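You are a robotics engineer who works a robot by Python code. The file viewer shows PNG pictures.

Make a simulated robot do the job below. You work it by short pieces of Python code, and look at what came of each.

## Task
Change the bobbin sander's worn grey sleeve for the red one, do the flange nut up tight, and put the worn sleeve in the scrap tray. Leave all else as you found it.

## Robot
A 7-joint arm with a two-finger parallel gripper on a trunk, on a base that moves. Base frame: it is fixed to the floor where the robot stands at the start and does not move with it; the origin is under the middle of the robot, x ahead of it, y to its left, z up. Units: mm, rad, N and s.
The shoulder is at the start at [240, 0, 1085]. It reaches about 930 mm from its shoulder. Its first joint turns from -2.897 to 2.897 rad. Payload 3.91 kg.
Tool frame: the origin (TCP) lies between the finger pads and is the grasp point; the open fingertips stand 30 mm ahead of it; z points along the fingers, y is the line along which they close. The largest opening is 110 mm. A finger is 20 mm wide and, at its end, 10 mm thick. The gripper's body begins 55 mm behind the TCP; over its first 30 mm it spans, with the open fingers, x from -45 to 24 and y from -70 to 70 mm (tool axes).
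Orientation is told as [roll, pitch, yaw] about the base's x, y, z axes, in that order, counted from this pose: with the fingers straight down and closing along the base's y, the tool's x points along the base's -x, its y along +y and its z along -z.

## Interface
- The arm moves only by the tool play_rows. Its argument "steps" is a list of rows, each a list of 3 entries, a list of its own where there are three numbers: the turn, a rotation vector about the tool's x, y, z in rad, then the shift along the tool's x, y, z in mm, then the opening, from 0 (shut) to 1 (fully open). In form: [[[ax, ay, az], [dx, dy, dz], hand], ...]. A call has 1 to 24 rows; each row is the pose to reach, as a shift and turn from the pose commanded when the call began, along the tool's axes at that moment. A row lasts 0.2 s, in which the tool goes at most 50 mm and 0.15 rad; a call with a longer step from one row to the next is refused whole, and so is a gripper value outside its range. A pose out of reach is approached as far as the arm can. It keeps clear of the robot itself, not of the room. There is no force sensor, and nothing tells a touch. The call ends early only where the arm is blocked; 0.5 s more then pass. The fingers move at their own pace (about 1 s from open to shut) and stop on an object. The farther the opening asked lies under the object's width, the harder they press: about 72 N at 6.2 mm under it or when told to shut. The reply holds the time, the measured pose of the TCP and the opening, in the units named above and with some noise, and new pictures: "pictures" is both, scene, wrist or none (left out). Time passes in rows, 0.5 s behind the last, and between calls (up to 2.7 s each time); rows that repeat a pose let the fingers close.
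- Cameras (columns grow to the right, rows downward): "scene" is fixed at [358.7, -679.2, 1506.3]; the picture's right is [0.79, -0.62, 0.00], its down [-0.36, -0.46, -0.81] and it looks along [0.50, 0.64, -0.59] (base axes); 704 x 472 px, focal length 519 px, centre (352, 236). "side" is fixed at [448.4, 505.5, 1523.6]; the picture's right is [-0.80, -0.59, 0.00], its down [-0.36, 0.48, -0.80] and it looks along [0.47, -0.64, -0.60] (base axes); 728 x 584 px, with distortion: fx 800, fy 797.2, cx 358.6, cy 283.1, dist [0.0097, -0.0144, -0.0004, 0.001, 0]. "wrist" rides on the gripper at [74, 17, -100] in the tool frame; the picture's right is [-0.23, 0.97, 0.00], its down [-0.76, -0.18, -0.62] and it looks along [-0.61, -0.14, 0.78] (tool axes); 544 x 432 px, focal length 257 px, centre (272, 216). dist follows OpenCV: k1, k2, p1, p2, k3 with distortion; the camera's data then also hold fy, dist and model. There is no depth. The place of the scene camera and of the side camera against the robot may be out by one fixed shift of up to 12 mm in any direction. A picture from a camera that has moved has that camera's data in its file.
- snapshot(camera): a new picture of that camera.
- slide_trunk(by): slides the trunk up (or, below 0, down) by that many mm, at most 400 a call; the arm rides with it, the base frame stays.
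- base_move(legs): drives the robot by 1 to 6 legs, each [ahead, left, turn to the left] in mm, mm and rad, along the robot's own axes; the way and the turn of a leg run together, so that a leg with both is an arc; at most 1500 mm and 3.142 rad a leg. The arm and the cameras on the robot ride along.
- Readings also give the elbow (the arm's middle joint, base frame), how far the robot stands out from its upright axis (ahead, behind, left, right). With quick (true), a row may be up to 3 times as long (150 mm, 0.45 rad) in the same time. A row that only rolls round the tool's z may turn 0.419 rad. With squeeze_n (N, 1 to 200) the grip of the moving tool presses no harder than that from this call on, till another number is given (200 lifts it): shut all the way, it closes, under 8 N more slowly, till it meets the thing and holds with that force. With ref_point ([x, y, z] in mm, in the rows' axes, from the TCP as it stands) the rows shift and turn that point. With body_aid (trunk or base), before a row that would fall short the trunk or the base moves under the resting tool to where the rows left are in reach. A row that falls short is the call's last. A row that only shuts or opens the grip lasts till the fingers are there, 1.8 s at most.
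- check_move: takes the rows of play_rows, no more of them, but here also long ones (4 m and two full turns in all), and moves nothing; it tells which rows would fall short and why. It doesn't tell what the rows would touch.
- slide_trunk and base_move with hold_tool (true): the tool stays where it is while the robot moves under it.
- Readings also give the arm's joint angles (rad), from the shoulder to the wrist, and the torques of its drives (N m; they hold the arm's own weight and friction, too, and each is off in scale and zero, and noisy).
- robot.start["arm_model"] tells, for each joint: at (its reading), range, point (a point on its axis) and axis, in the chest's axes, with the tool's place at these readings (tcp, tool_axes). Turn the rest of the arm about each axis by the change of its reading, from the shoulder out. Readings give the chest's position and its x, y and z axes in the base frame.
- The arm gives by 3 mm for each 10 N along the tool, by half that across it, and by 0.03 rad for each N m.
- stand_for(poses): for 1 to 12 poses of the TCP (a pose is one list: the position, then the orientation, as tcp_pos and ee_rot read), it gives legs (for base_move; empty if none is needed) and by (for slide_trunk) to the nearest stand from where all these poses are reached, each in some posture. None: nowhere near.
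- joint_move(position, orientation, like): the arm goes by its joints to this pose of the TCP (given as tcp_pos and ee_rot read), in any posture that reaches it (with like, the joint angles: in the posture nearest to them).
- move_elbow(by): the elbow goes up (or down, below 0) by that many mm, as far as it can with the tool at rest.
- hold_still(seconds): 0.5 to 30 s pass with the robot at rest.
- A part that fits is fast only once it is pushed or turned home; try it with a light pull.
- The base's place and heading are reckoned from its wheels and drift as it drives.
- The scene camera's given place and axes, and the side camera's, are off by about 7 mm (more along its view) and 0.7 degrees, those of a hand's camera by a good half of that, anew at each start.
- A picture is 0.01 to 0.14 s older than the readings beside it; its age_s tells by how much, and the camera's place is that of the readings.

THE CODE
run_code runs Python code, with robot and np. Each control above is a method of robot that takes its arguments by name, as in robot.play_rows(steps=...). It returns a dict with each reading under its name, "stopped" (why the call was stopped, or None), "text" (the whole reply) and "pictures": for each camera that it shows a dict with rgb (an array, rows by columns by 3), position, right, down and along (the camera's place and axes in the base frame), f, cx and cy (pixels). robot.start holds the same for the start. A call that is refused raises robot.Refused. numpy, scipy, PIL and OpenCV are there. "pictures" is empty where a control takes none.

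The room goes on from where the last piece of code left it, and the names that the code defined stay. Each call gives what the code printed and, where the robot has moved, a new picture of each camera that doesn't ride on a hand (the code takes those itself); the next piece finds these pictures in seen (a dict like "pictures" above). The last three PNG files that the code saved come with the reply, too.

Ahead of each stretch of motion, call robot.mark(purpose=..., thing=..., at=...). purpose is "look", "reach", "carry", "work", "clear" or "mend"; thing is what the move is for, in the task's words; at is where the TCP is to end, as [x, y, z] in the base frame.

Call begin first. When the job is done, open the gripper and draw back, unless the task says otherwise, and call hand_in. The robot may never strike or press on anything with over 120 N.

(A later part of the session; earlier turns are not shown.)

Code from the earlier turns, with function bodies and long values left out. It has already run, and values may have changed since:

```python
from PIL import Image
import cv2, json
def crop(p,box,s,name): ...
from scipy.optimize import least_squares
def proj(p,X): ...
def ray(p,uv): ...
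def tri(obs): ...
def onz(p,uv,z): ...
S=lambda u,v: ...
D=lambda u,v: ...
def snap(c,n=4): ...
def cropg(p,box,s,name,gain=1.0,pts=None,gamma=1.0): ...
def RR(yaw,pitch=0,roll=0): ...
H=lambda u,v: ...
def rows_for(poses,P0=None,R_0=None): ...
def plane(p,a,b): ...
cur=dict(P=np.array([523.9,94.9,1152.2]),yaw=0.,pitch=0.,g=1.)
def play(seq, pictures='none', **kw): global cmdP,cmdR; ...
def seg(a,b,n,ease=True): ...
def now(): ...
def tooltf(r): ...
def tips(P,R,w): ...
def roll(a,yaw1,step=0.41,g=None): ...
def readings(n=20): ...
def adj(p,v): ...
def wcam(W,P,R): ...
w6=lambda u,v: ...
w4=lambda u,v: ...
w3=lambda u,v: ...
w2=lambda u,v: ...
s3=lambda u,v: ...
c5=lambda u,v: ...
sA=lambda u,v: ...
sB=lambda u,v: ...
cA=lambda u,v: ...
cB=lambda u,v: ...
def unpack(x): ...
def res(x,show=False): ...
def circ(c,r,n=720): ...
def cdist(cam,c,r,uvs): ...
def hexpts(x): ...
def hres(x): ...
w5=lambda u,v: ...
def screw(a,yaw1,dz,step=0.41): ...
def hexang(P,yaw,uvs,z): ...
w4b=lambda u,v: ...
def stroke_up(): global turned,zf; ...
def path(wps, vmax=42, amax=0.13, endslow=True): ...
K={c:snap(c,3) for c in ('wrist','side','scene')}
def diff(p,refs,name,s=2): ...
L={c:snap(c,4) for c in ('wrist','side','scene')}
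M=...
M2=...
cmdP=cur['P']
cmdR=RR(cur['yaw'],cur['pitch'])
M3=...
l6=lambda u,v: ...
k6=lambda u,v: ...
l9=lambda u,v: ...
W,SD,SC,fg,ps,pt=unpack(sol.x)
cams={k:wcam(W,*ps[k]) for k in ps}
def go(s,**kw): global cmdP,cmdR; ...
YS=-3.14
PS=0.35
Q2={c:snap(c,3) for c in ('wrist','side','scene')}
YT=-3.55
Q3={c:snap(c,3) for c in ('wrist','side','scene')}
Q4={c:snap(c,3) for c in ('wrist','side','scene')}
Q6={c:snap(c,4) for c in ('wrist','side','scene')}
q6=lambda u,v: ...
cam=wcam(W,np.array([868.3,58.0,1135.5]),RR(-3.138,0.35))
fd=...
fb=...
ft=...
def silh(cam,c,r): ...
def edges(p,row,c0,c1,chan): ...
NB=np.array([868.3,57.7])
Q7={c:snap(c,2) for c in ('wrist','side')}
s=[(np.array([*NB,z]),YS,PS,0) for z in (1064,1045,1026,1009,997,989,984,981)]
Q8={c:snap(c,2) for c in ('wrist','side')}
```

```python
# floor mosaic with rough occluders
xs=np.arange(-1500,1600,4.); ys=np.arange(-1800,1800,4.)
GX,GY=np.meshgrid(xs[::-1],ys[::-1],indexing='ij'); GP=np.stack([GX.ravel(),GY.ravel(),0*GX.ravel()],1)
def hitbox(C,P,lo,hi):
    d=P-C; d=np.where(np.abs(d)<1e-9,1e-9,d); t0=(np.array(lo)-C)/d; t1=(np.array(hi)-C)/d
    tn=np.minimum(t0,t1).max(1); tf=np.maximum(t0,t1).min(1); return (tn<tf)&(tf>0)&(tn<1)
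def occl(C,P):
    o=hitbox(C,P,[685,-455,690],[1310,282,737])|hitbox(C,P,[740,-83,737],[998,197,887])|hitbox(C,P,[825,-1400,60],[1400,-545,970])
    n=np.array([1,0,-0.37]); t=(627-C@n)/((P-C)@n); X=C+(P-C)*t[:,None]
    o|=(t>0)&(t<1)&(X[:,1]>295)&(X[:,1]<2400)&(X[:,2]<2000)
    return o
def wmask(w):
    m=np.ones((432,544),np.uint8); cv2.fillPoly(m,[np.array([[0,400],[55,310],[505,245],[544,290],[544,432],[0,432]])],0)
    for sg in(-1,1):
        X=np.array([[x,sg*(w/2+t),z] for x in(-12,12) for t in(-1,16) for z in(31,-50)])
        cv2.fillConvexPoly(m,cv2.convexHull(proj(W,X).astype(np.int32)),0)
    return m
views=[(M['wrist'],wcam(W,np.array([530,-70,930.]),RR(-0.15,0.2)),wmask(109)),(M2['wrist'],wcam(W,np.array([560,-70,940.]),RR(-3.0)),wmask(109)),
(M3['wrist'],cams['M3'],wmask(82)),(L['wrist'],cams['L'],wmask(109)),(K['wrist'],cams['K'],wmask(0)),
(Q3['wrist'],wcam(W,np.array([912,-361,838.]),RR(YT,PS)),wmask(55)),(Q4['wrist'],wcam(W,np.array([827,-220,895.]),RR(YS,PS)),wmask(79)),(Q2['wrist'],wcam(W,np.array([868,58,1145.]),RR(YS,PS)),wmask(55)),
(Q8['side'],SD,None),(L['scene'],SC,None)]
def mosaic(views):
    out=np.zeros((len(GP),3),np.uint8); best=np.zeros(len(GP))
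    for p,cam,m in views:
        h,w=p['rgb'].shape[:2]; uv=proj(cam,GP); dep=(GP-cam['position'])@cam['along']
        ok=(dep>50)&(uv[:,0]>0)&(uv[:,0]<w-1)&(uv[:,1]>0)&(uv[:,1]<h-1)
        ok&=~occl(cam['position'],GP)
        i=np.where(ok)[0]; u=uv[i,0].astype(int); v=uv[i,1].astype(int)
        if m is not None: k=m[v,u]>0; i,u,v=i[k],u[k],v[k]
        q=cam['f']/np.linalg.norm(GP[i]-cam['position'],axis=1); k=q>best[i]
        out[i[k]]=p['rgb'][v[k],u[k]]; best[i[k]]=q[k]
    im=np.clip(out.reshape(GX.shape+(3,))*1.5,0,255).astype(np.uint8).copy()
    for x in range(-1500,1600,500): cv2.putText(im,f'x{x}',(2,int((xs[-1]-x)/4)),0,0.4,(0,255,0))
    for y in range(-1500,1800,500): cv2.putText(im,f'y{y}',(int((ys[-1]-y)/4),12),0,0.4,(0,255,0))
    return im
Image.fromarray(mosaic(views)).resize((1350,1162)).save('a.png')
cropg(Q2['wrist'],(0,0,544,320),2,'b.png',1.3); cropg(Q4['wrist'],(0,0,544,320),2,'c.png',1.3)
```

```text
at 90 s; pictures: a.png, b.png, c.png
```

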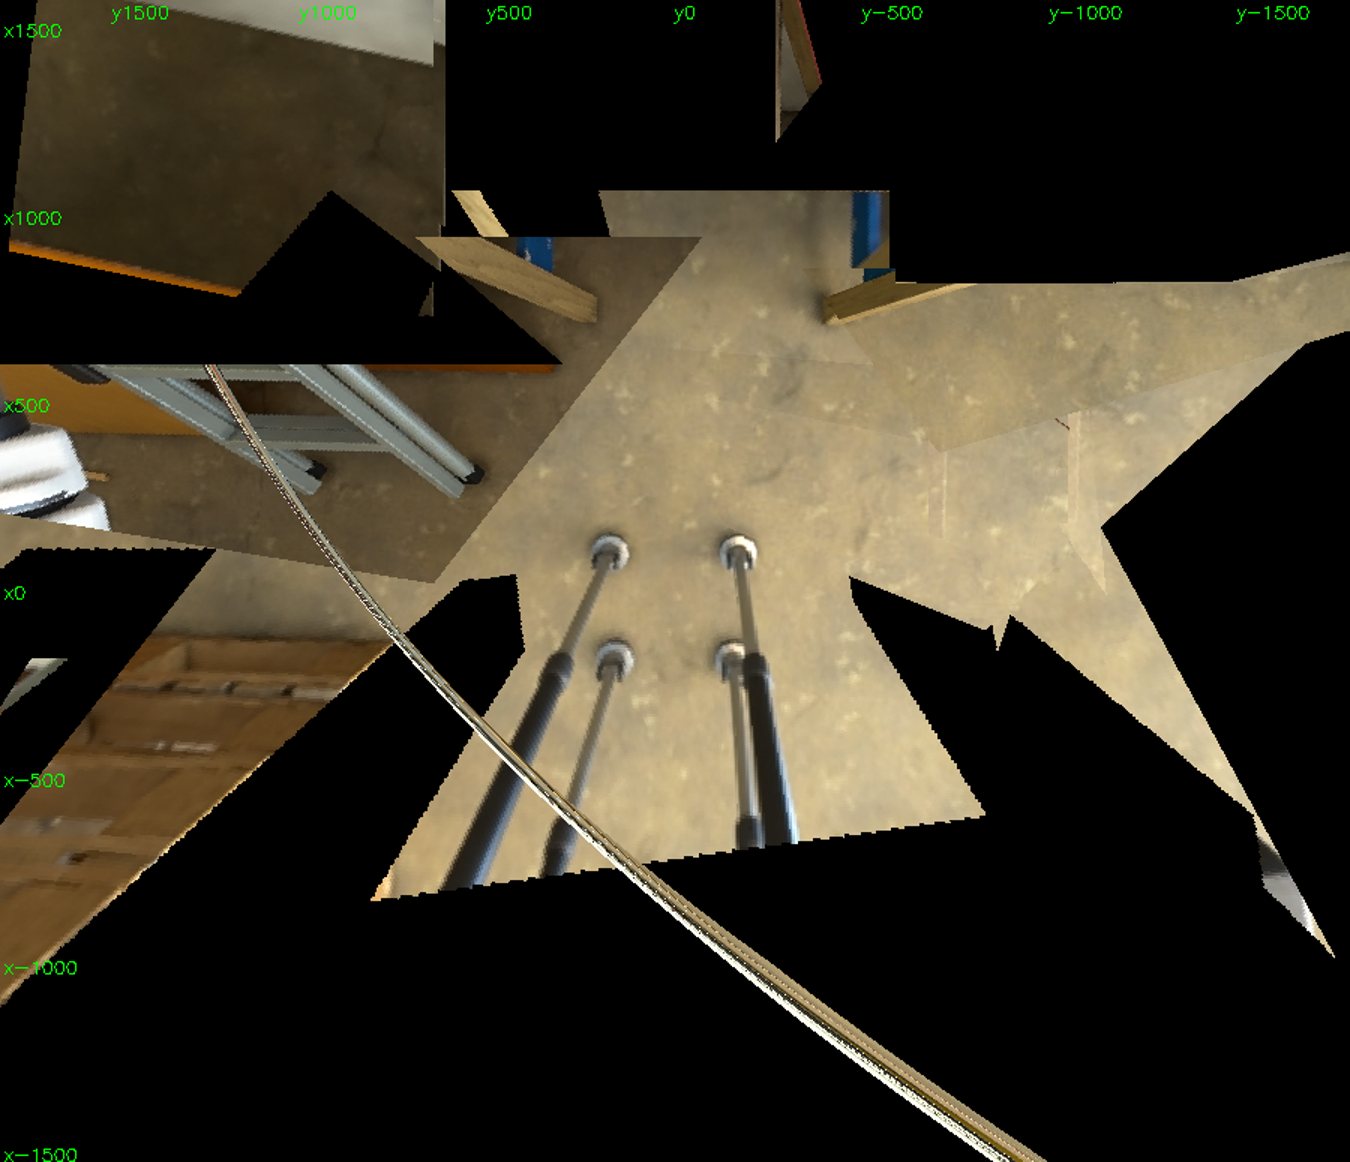

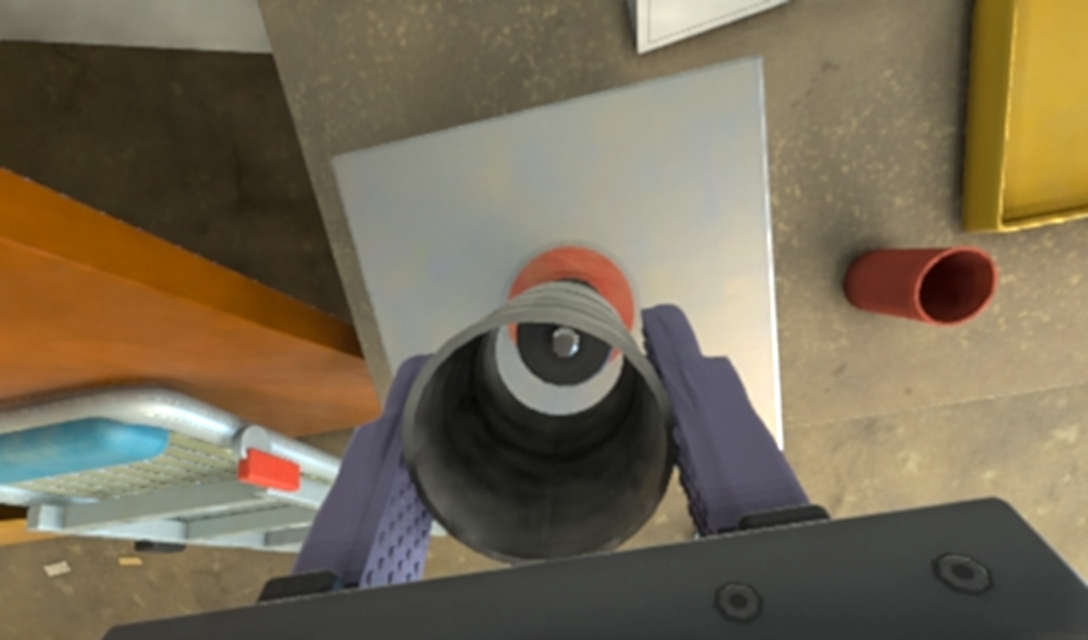

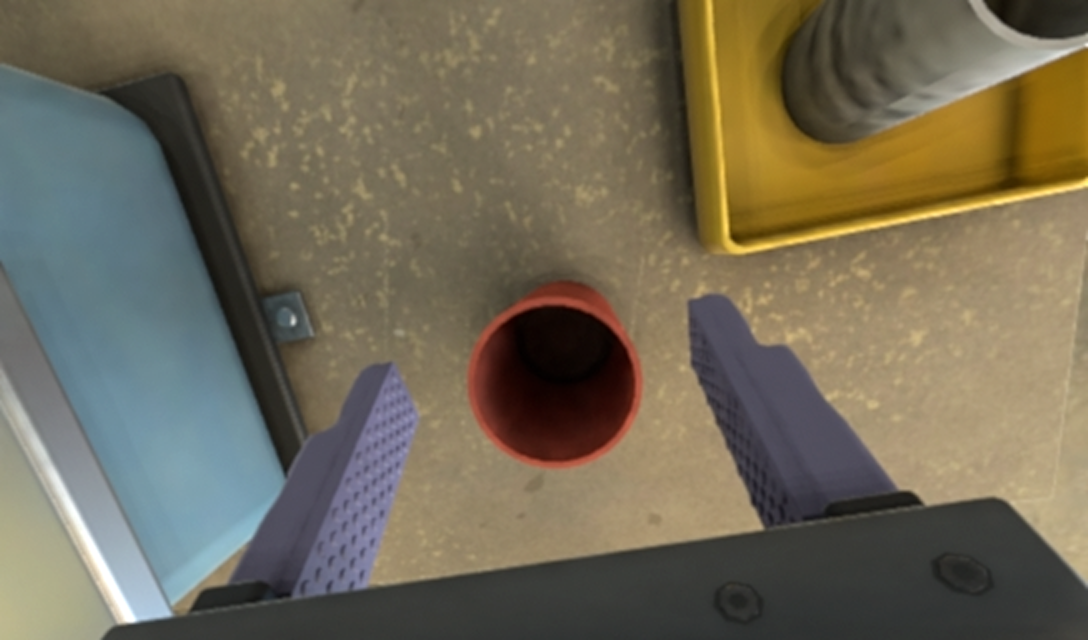

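```python
robot.mark(purpose='clear',thing='red sleeve',at=[*NB,1070])
s=[(cur['P'],YS,PS,0.72),(np.array([*NB,985]),YS,PS,0.72)]+[(np.array([*NB,z]),YS,PS,0.72) for z in (1000,1030,1058,1075)]
r=go(s)
robot.mark(purpose='mend',thing='flange nut (look under the bench)',at=[660,-80,500])
s=path([([790,30,1085],-3.12,0.38,0.72),([620,-40,1000],-3.05,0.5,0.72),([570,-80,780],-2.95,0.8,0.72),([590,-80,590],-2.85,1.0,0.72),([660,-80,500],-2.8,1.08,0.72)],vmax=46)
print(len(s))
r=go(s)
U={c:snap(c,6) for c in ('wrist',)}
cropg(U['wrist'],(0,0,544,320),3,'a.png',1.6)
```

```text
cmd [ 868.3   57.7 1075. ] -3.14 0.35 | got [869.9, 56.7, 1075.9] [-0.002, 0.35, -3.136] w 79.1 q [0.651, 1.892, -1.45, 1.424, -1.52, 1.487, 0.803] tq [-0.38, 19.21, 9.31, -1.52, -0.41, -0.3, 0.04] stopped None
21
Traceback (most recent call last):
  File "code42", line 8, in <module>
    r=go(s)
  File "code33", line 7, in go
    if not ck.startswith('every'): raise Exception(ck)
                                   ^^^^^^^^^^^^^^^^^^^
Exception: would fall short: row 9, 10, 11, 12, 13, 14, 15, 16, 17, 18, 19, 20, 21 (row 9: joint 4 at its end (1 is at the shoulder); short by 35.0 mm and 0.052 rad; another posture of the arm reaches the last pose; with body_aid the robot looks for a place from which the rows are in reach)
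at 92 s; pictures: scene, side
```

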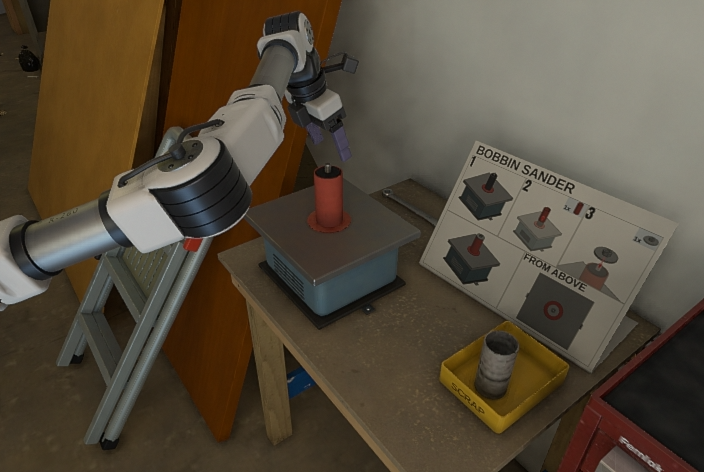

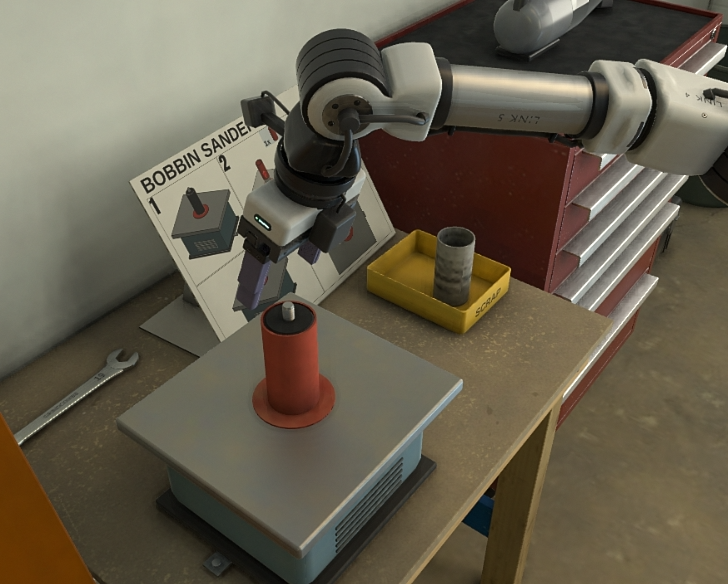

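```python
s=path([([780,10,1080],-3.12,0.3,0.72),([635,-100,990],-3.05,0.18,0.72),([590,-170,850],-3.0,0.2,0.72),([585,-170,710],-2.95,0.5,0.72),([600,-130,575],-2.85,0.9,0.72),([660,-80,500],-2.8,1.08,0.72)],vmax=46)
print(len(s))
robot.mark(purpose='mend',thing='flange nut (look under the bench)',at=[660,-80,500])
r=go(s)
U={c:snap(c,6) for c in ('wrist',)}
cropg(U['wrist'],(0,0,544,320),3,'a.png',1.6)
```

```text
22
cmd [660. -80. 500.] -2.8 1.08 | got [660.9, -78.8, 502.6] [-0.004, 1.076, -2.8] w 79.1 q [1.848, 0.735, -2.349, 1.545, -2.768, -0.017, 0.206] tq [0.21, 7.93, 5.23, 5.18, -0.04, -0.78, -0.08] stopped None
at 97 s; pictures: scene, side, a.png
```

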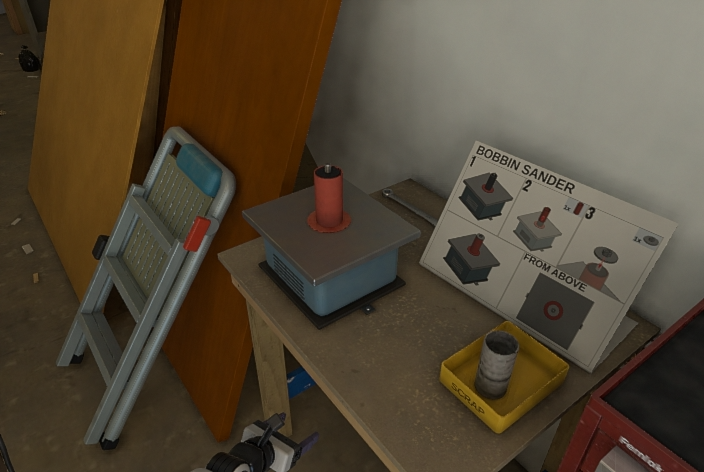

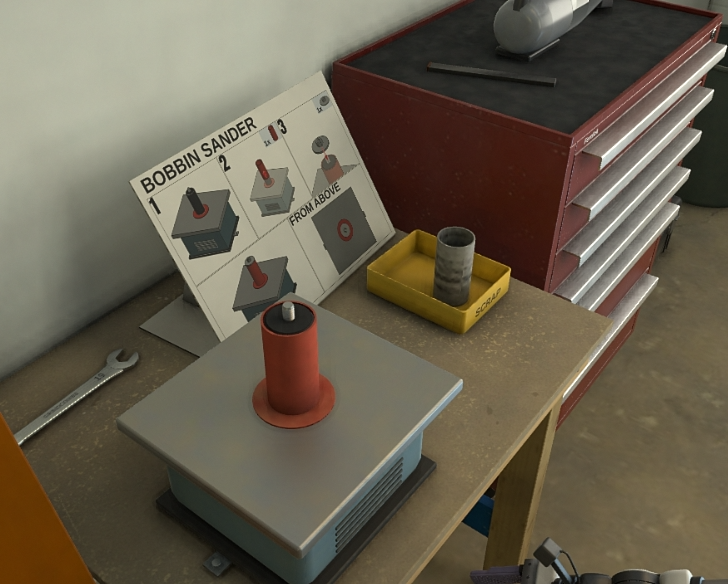

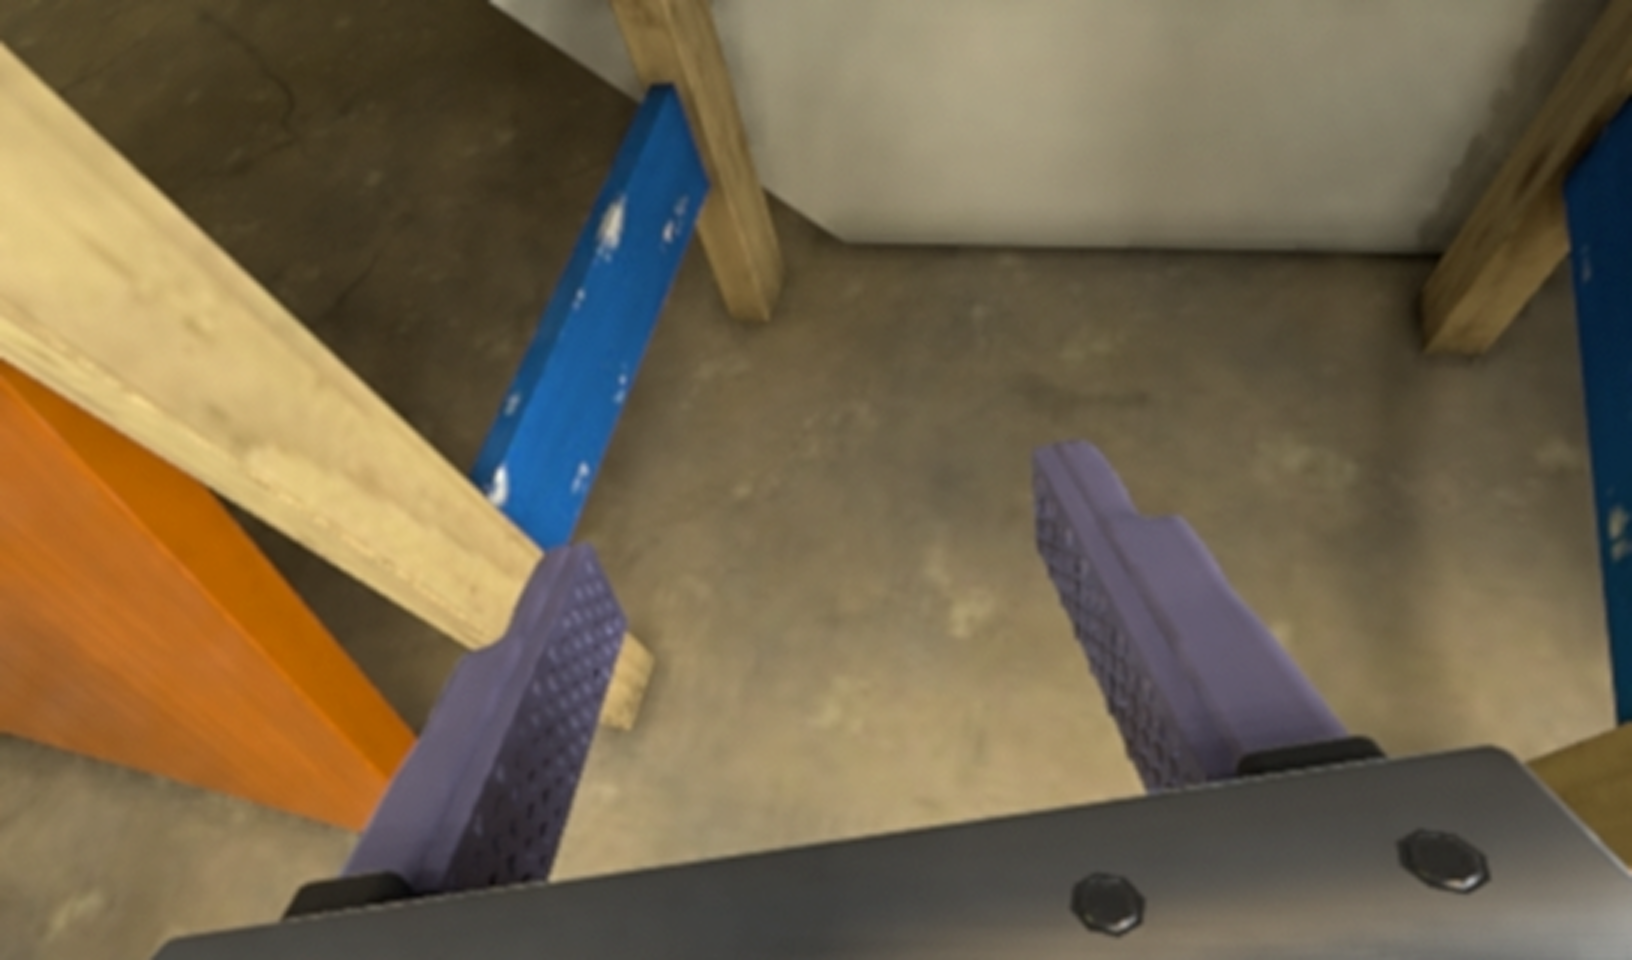

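```python
camU=wcam(W,np.array([660.5,-79.5,501.]),RR(-2.8,1.078))
for nm,uv in dict(rearleg=(750,322),frontleg=(628,730),rearR=(1455,355),wallc=(845,243),wallR=(1430,255),wallL=(495,3),blue_lo1=(705,190),blue_lo2=(575,540),blue_hi1=(650,90),blue_hi2=(470,470),leg_e1=(0,45),leg_e2=(545,550),leg_e3=(0,355),leg_e4=(470,645),board=(420,740),boardb=(360,830),blueR1=(1565,190),blueR2=(1620,720)).items():
    print(nm,onz(camU,(uv[0]/3,uv[1]/3),0).round())
print(camU['position'])
cropg(U['wrist'],(0,0,260,280),5,'a.png',2.6)
cropg(Q8['side'],(560,120,728,420),4,'b.png',1.8)
```

```text
rearleg [1205.  225.    0.]
frontleg [742. 215.   0.]
rearR [1191. -426.    0.]
wallc [1321.  143.    0.]
wallR [1306. -412.    0.]
wallL [1824.  817.    0.]
blue_lo1 [1407.  338.    0.]
blue_lo2 [921. 335.   0.]
blue_hi1 [1597.  474.    0.]
blue_hi2 [990. 491.   0.]
leg_e1 [1845. 1970.    0.]
leg_e2 [906. 364.   0.]
leg_e3 [1107. 1341.    0.]
leg_e4 [796. 405.   0.]
board [698. 416.   0.]
boardb [609. 439.   0.]
blueR1 [1385. -520.    0.]
blueR2 [ 876. -509.    0.]
[ 619.89158806 -111.164998    608.35733086]
at 97 s; pictures: a.png, b.png
```

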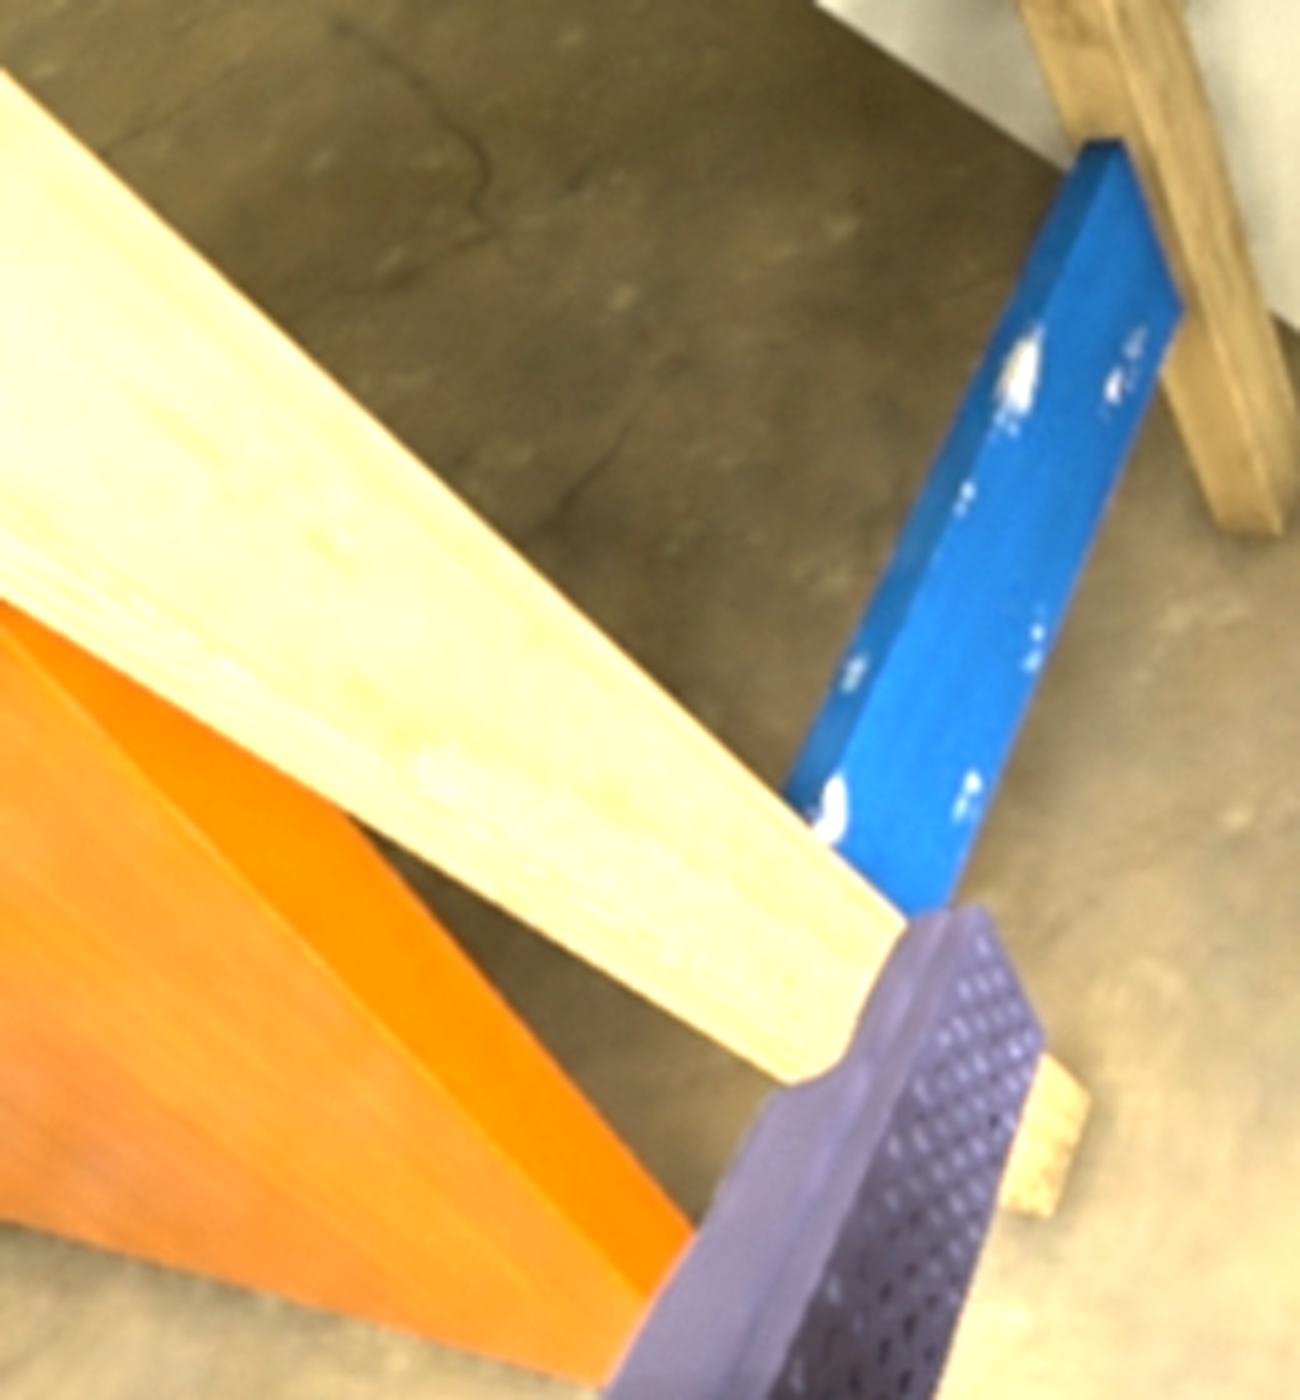

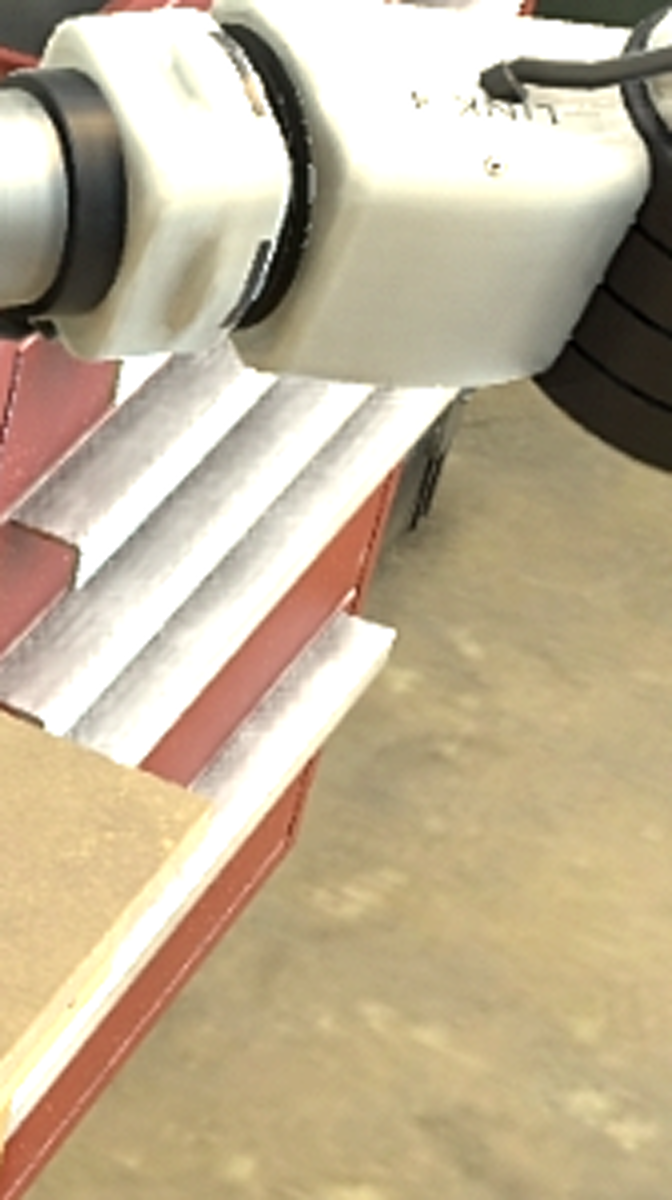

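```python
robot.mark(purpose='mend',thing='flange nut (look under the rail)',at=[860,20,220])
r=robot.slide_trunk(by=-360); print(r['text'])
cur['P']=cur['P']+[0,0,-360]
if not r['stopped']:
    s=path([([860,20,220],-2.3,1.4,0.72)],vmax=42)
    r=go(s); print(r['elbow'])
    U2={c:snap(c,6) for c in ('wrist',)}
    cropg(U2['wrist'],(0,0,544,320),3,'a.png',1.8)
```

```text
t: 99.8
tcp_pos: [661.3, -80.2, 340.7]
ee_rot: [-0.005, 1.074, -2.802]
gripper_width: 79.1
joint angles: [1.847, 0.733, -2.351, 1.539, -2.756, -0.019, 0.192]
joint torques: [-0.63, 7.05, 5.55, 5.16, 0.04, -0.84, -0.09]
elbow: [207.3, -225.7, 641.5]
out of reach, approached as far as the arm can: row 1 (row 1: the arm would meet the robot's body; short by 198.0 mm and 0.0 rad)
trunk travel left (down, up): [-438.0, 244.0]
robot x, y, heading: [1.4, 1.5, 0.003]
stands out: [707.0, 340.0, 340.0, 340.0]
chest position: [139.3, -0.8, 923.5]
chest axes: [[1.0, 0.0, -0.0001], [0.0, 1.0, 0.0], [0.0001, 0.0, 1.0]]
cmd [860.  20. 220.] -2.3 1.4 | got [862.0, 21.4, 418.2] [-0.009, 1.405, -2.305] w 79.1 q [0.705, 1.018, -2.211, 0.805, -2.398, -0.798, 0.515] tq [0.41, 18.11, 6.81, 0.58, 0.57, -0.77, -0.13] stopped None
[485.3, -170.5, 714.8]
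at 102 s; pictures: scene, side, a.png
```

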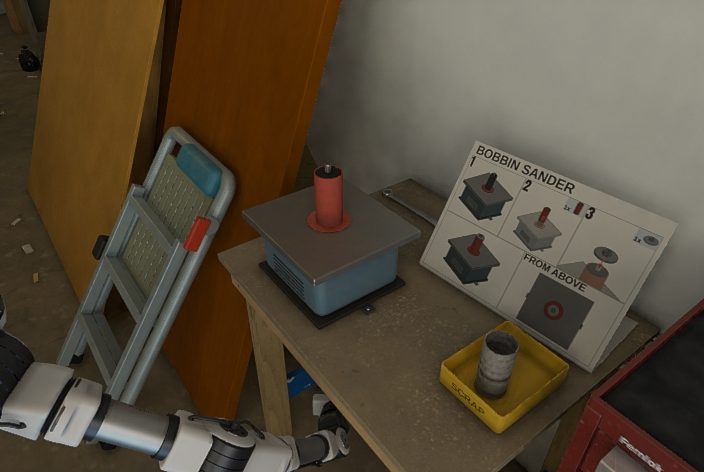

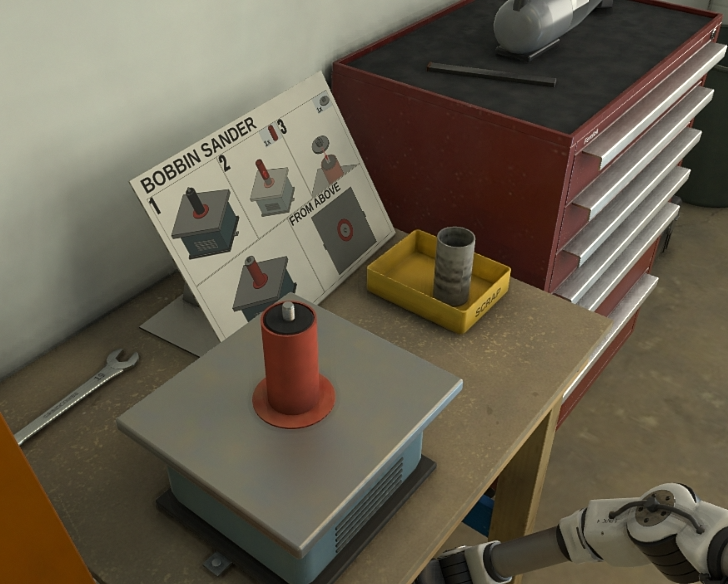

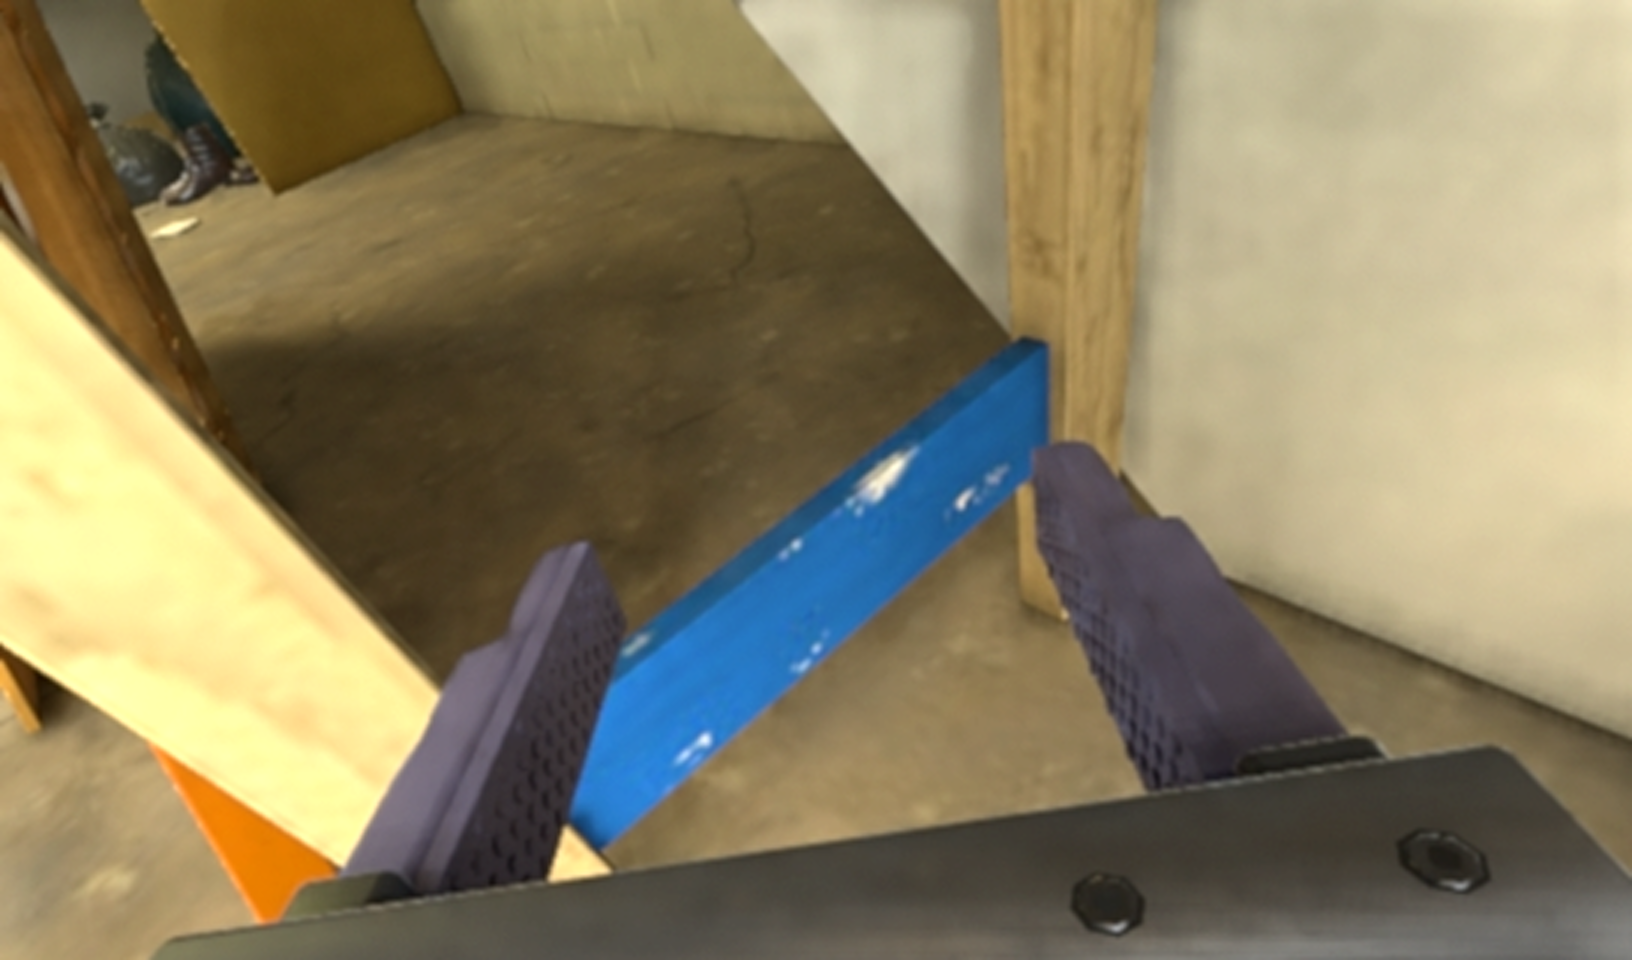

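```python
cur['P']=np.array([860,20,418.])
def trunk(by,**kw):
    z0=LASTCH[0]
    r=robot.slide_trunk(by=by,**kw); print(r['text'])
    dz=TRAV[0]-r['trunk travel left (down, up)'][0]
    TRAV[0]=r['trunk travel left (down, up)'][0]
    return r,dz
r=robot.slide_trunk(by=-220); print(r['text'])
dz=-438-r['trunk travel left (down, up)'][0]; print(dz)
cur['P']=cur['P']+[0,0,dz]
U3={c:snap(c,6) for c in ('wrist',)}
cropg(U3['wrist'],(0,0,544,320),3,'a.png',1.8)
```

```text
t: 104.9
tcp_pos: [861.4, 20.6, 198.5]
ee_rot: [0.0, 1.403, -2.301]
gripper_width: 79.1
joint angles: [0.707, 1.005, -2.192, 0.792, -2.426, -0.796, 0.525]
joint torques: [-0.59, 18.0, 5.88, -0.09, 0.49, -0.85, 0.05]
elbow: [480.6, -168.6, 495.5]
trunk travel left (down, up): [-218.0, 464.0]
robot x, y, heading: [1.4, 1.5, 0.003]
stands out: [920.0, 340.0, 340.0, 340.0]
chest position: [139.7, 0.4, 706.9]
chest axes: [[1.0, 0.0, -0.0001], [0.0, 1.0, 0.0], [0.0001, 0.0, 1.0]]
-220.0
at 105 s; pictures: scene, side, a.png
```

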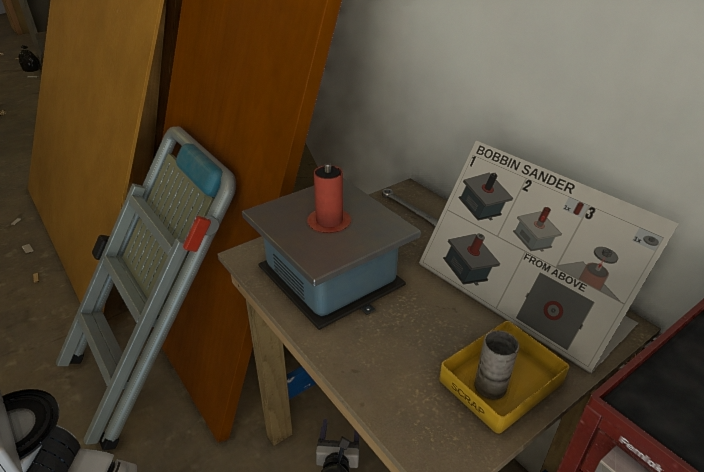

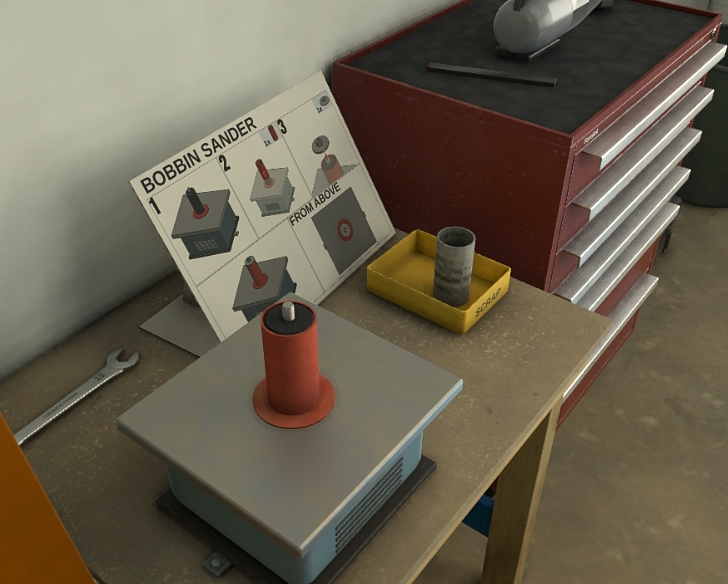

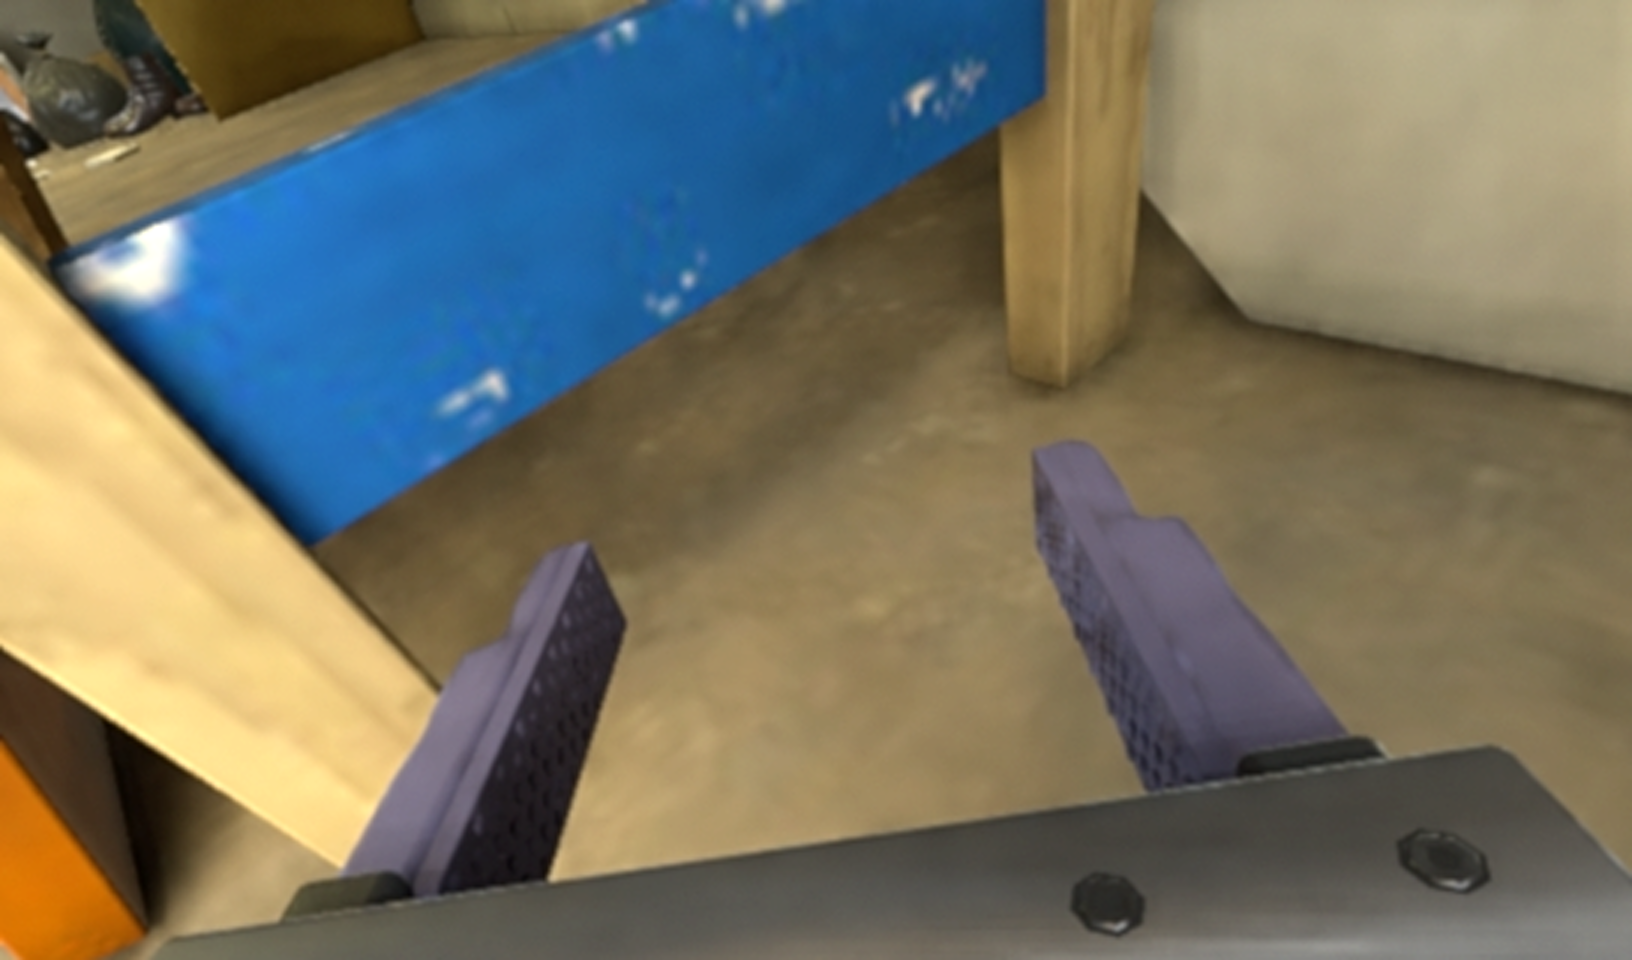

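```python
robot.mark(purpose='mend',thing='flange nut (look under the tool chest)',at=[830,-190,110])
s=path([([860,-80,160],-3.2,1.4,0.72),([830,-190,110],-4.05,1.42,0.72)],vmax=42,amax=0.14)
r=go(s); print(r['elbow'])
U4={c:snap(c,6) for c in ('wrist',)}
cropg(U4['wrist'],(0,0,544,320),3,'a.png',1.8)
```

```text
Traceback (most recent call last):
  File "code47", line 4, in <module>
    r=go(s); print(r['elbow'])
  File "code33", line 7, in go
    if not ck.startswith('every'): raise Exception(ck)
                                   ^^^^^^^^^^^^^^^^^^^
Exception: would fall short: row 8, 15 (row 8: the arm would meet the robot's body; short by 18.0 mm and 0.14 rad; the last pose is in reach with the trunk moved by -100.0 mm; with body_aid the robot looks for a place from which the rows are in reach)
at 105 s; pictures: scene, side
```

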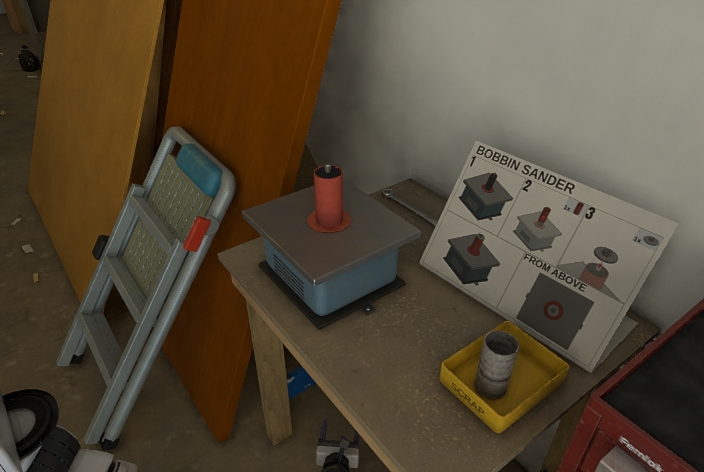

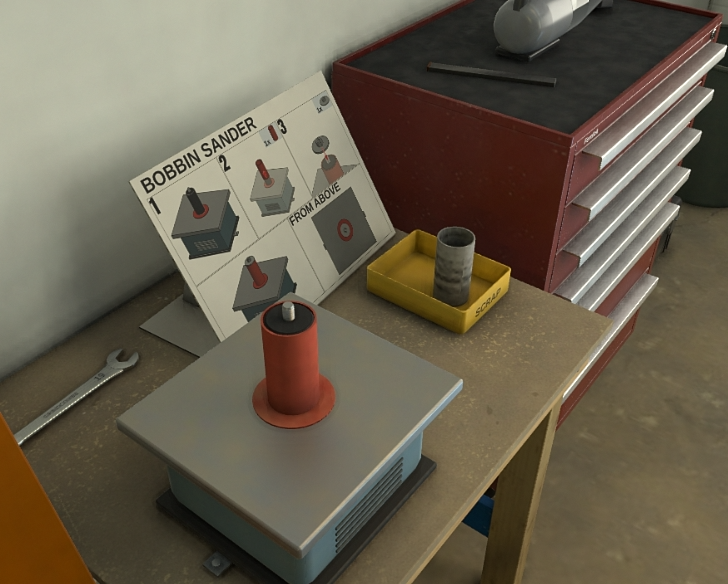

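```python
def chk(s):
    global cmdP,cmdR
    cmdP=cur['P']; cmdR=RR(cur['yaw'],cur['pitch'])
    sub=s if len(s)<=24 else [s[i] for i in np.linspace(0,len(s)-1,24).round().astype(int)]
    return robot.check_move(steps=rows_for([(P,RR(y,p),g) for P,y,p,g in sub]))['text']
opts=[[([900,-80,190],-3.2,1.4,0.72),([850,-200,160],-4.0,1.42,0.72)],
[([880,-80,190],-3.2,1.2,0.72),([850,-200,150],-4.0,1.35,0.72)],
[([900,-80,200],-3.2,1.55,0.72),([850,-220,160],-4.0,1.5,0.72)],
[([860,-80,220],-3.2,1.4,0.72),([820,-220,150],-3.95,1.42,0.72)]]
for o in opts:
    s=path(o,amax=0.135); print(len(s),chk(s))
```

```text
15 every row is in reach
16 every row is in reach
15 every row is in reach
15 every row is in reach
at 105 s; pictures: scene, side
```

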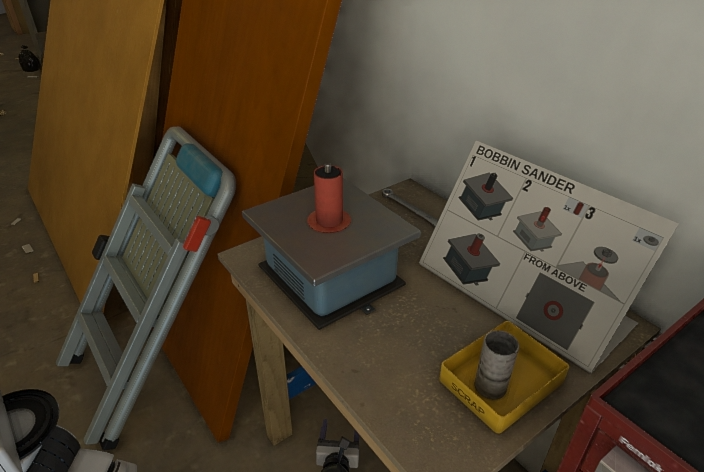

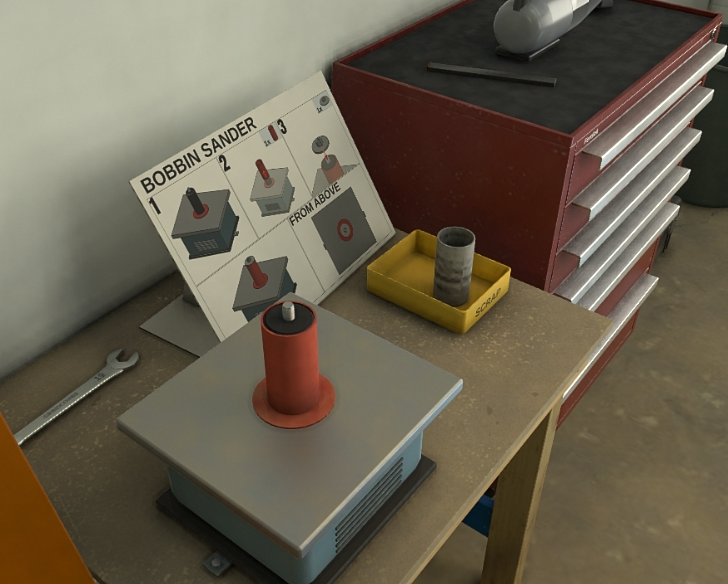

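```python
robot.mark(purpose='mend',thing='flange nut (look under the tool chest)',at=[850,-200,160])
r=go(path(opts[0],amax=0.135)); print(r['elbow'])
U4={c:snap(c,6) for c in ('wrist',)}
cropg(U4['wrist'],(0,0,544,320),3,'a.png',1.8)
```

```text
cmd [ 850. -200.  160.] -4.0 1.42 | got [850.6, -198.4, 159.8] [-0.015, 1.421, 2.27] w 79.1 q [0.602, 0.714, -1.648, 0.681, -0.716, -1.169, -0.906] tq [-0.49, 16.84, 4.26, 2.22, -0.83, -0.71, -0.02] stopped None
[452.5, -104.4, 429.3]
at 109 s; pictures: scene, side, a.png
```

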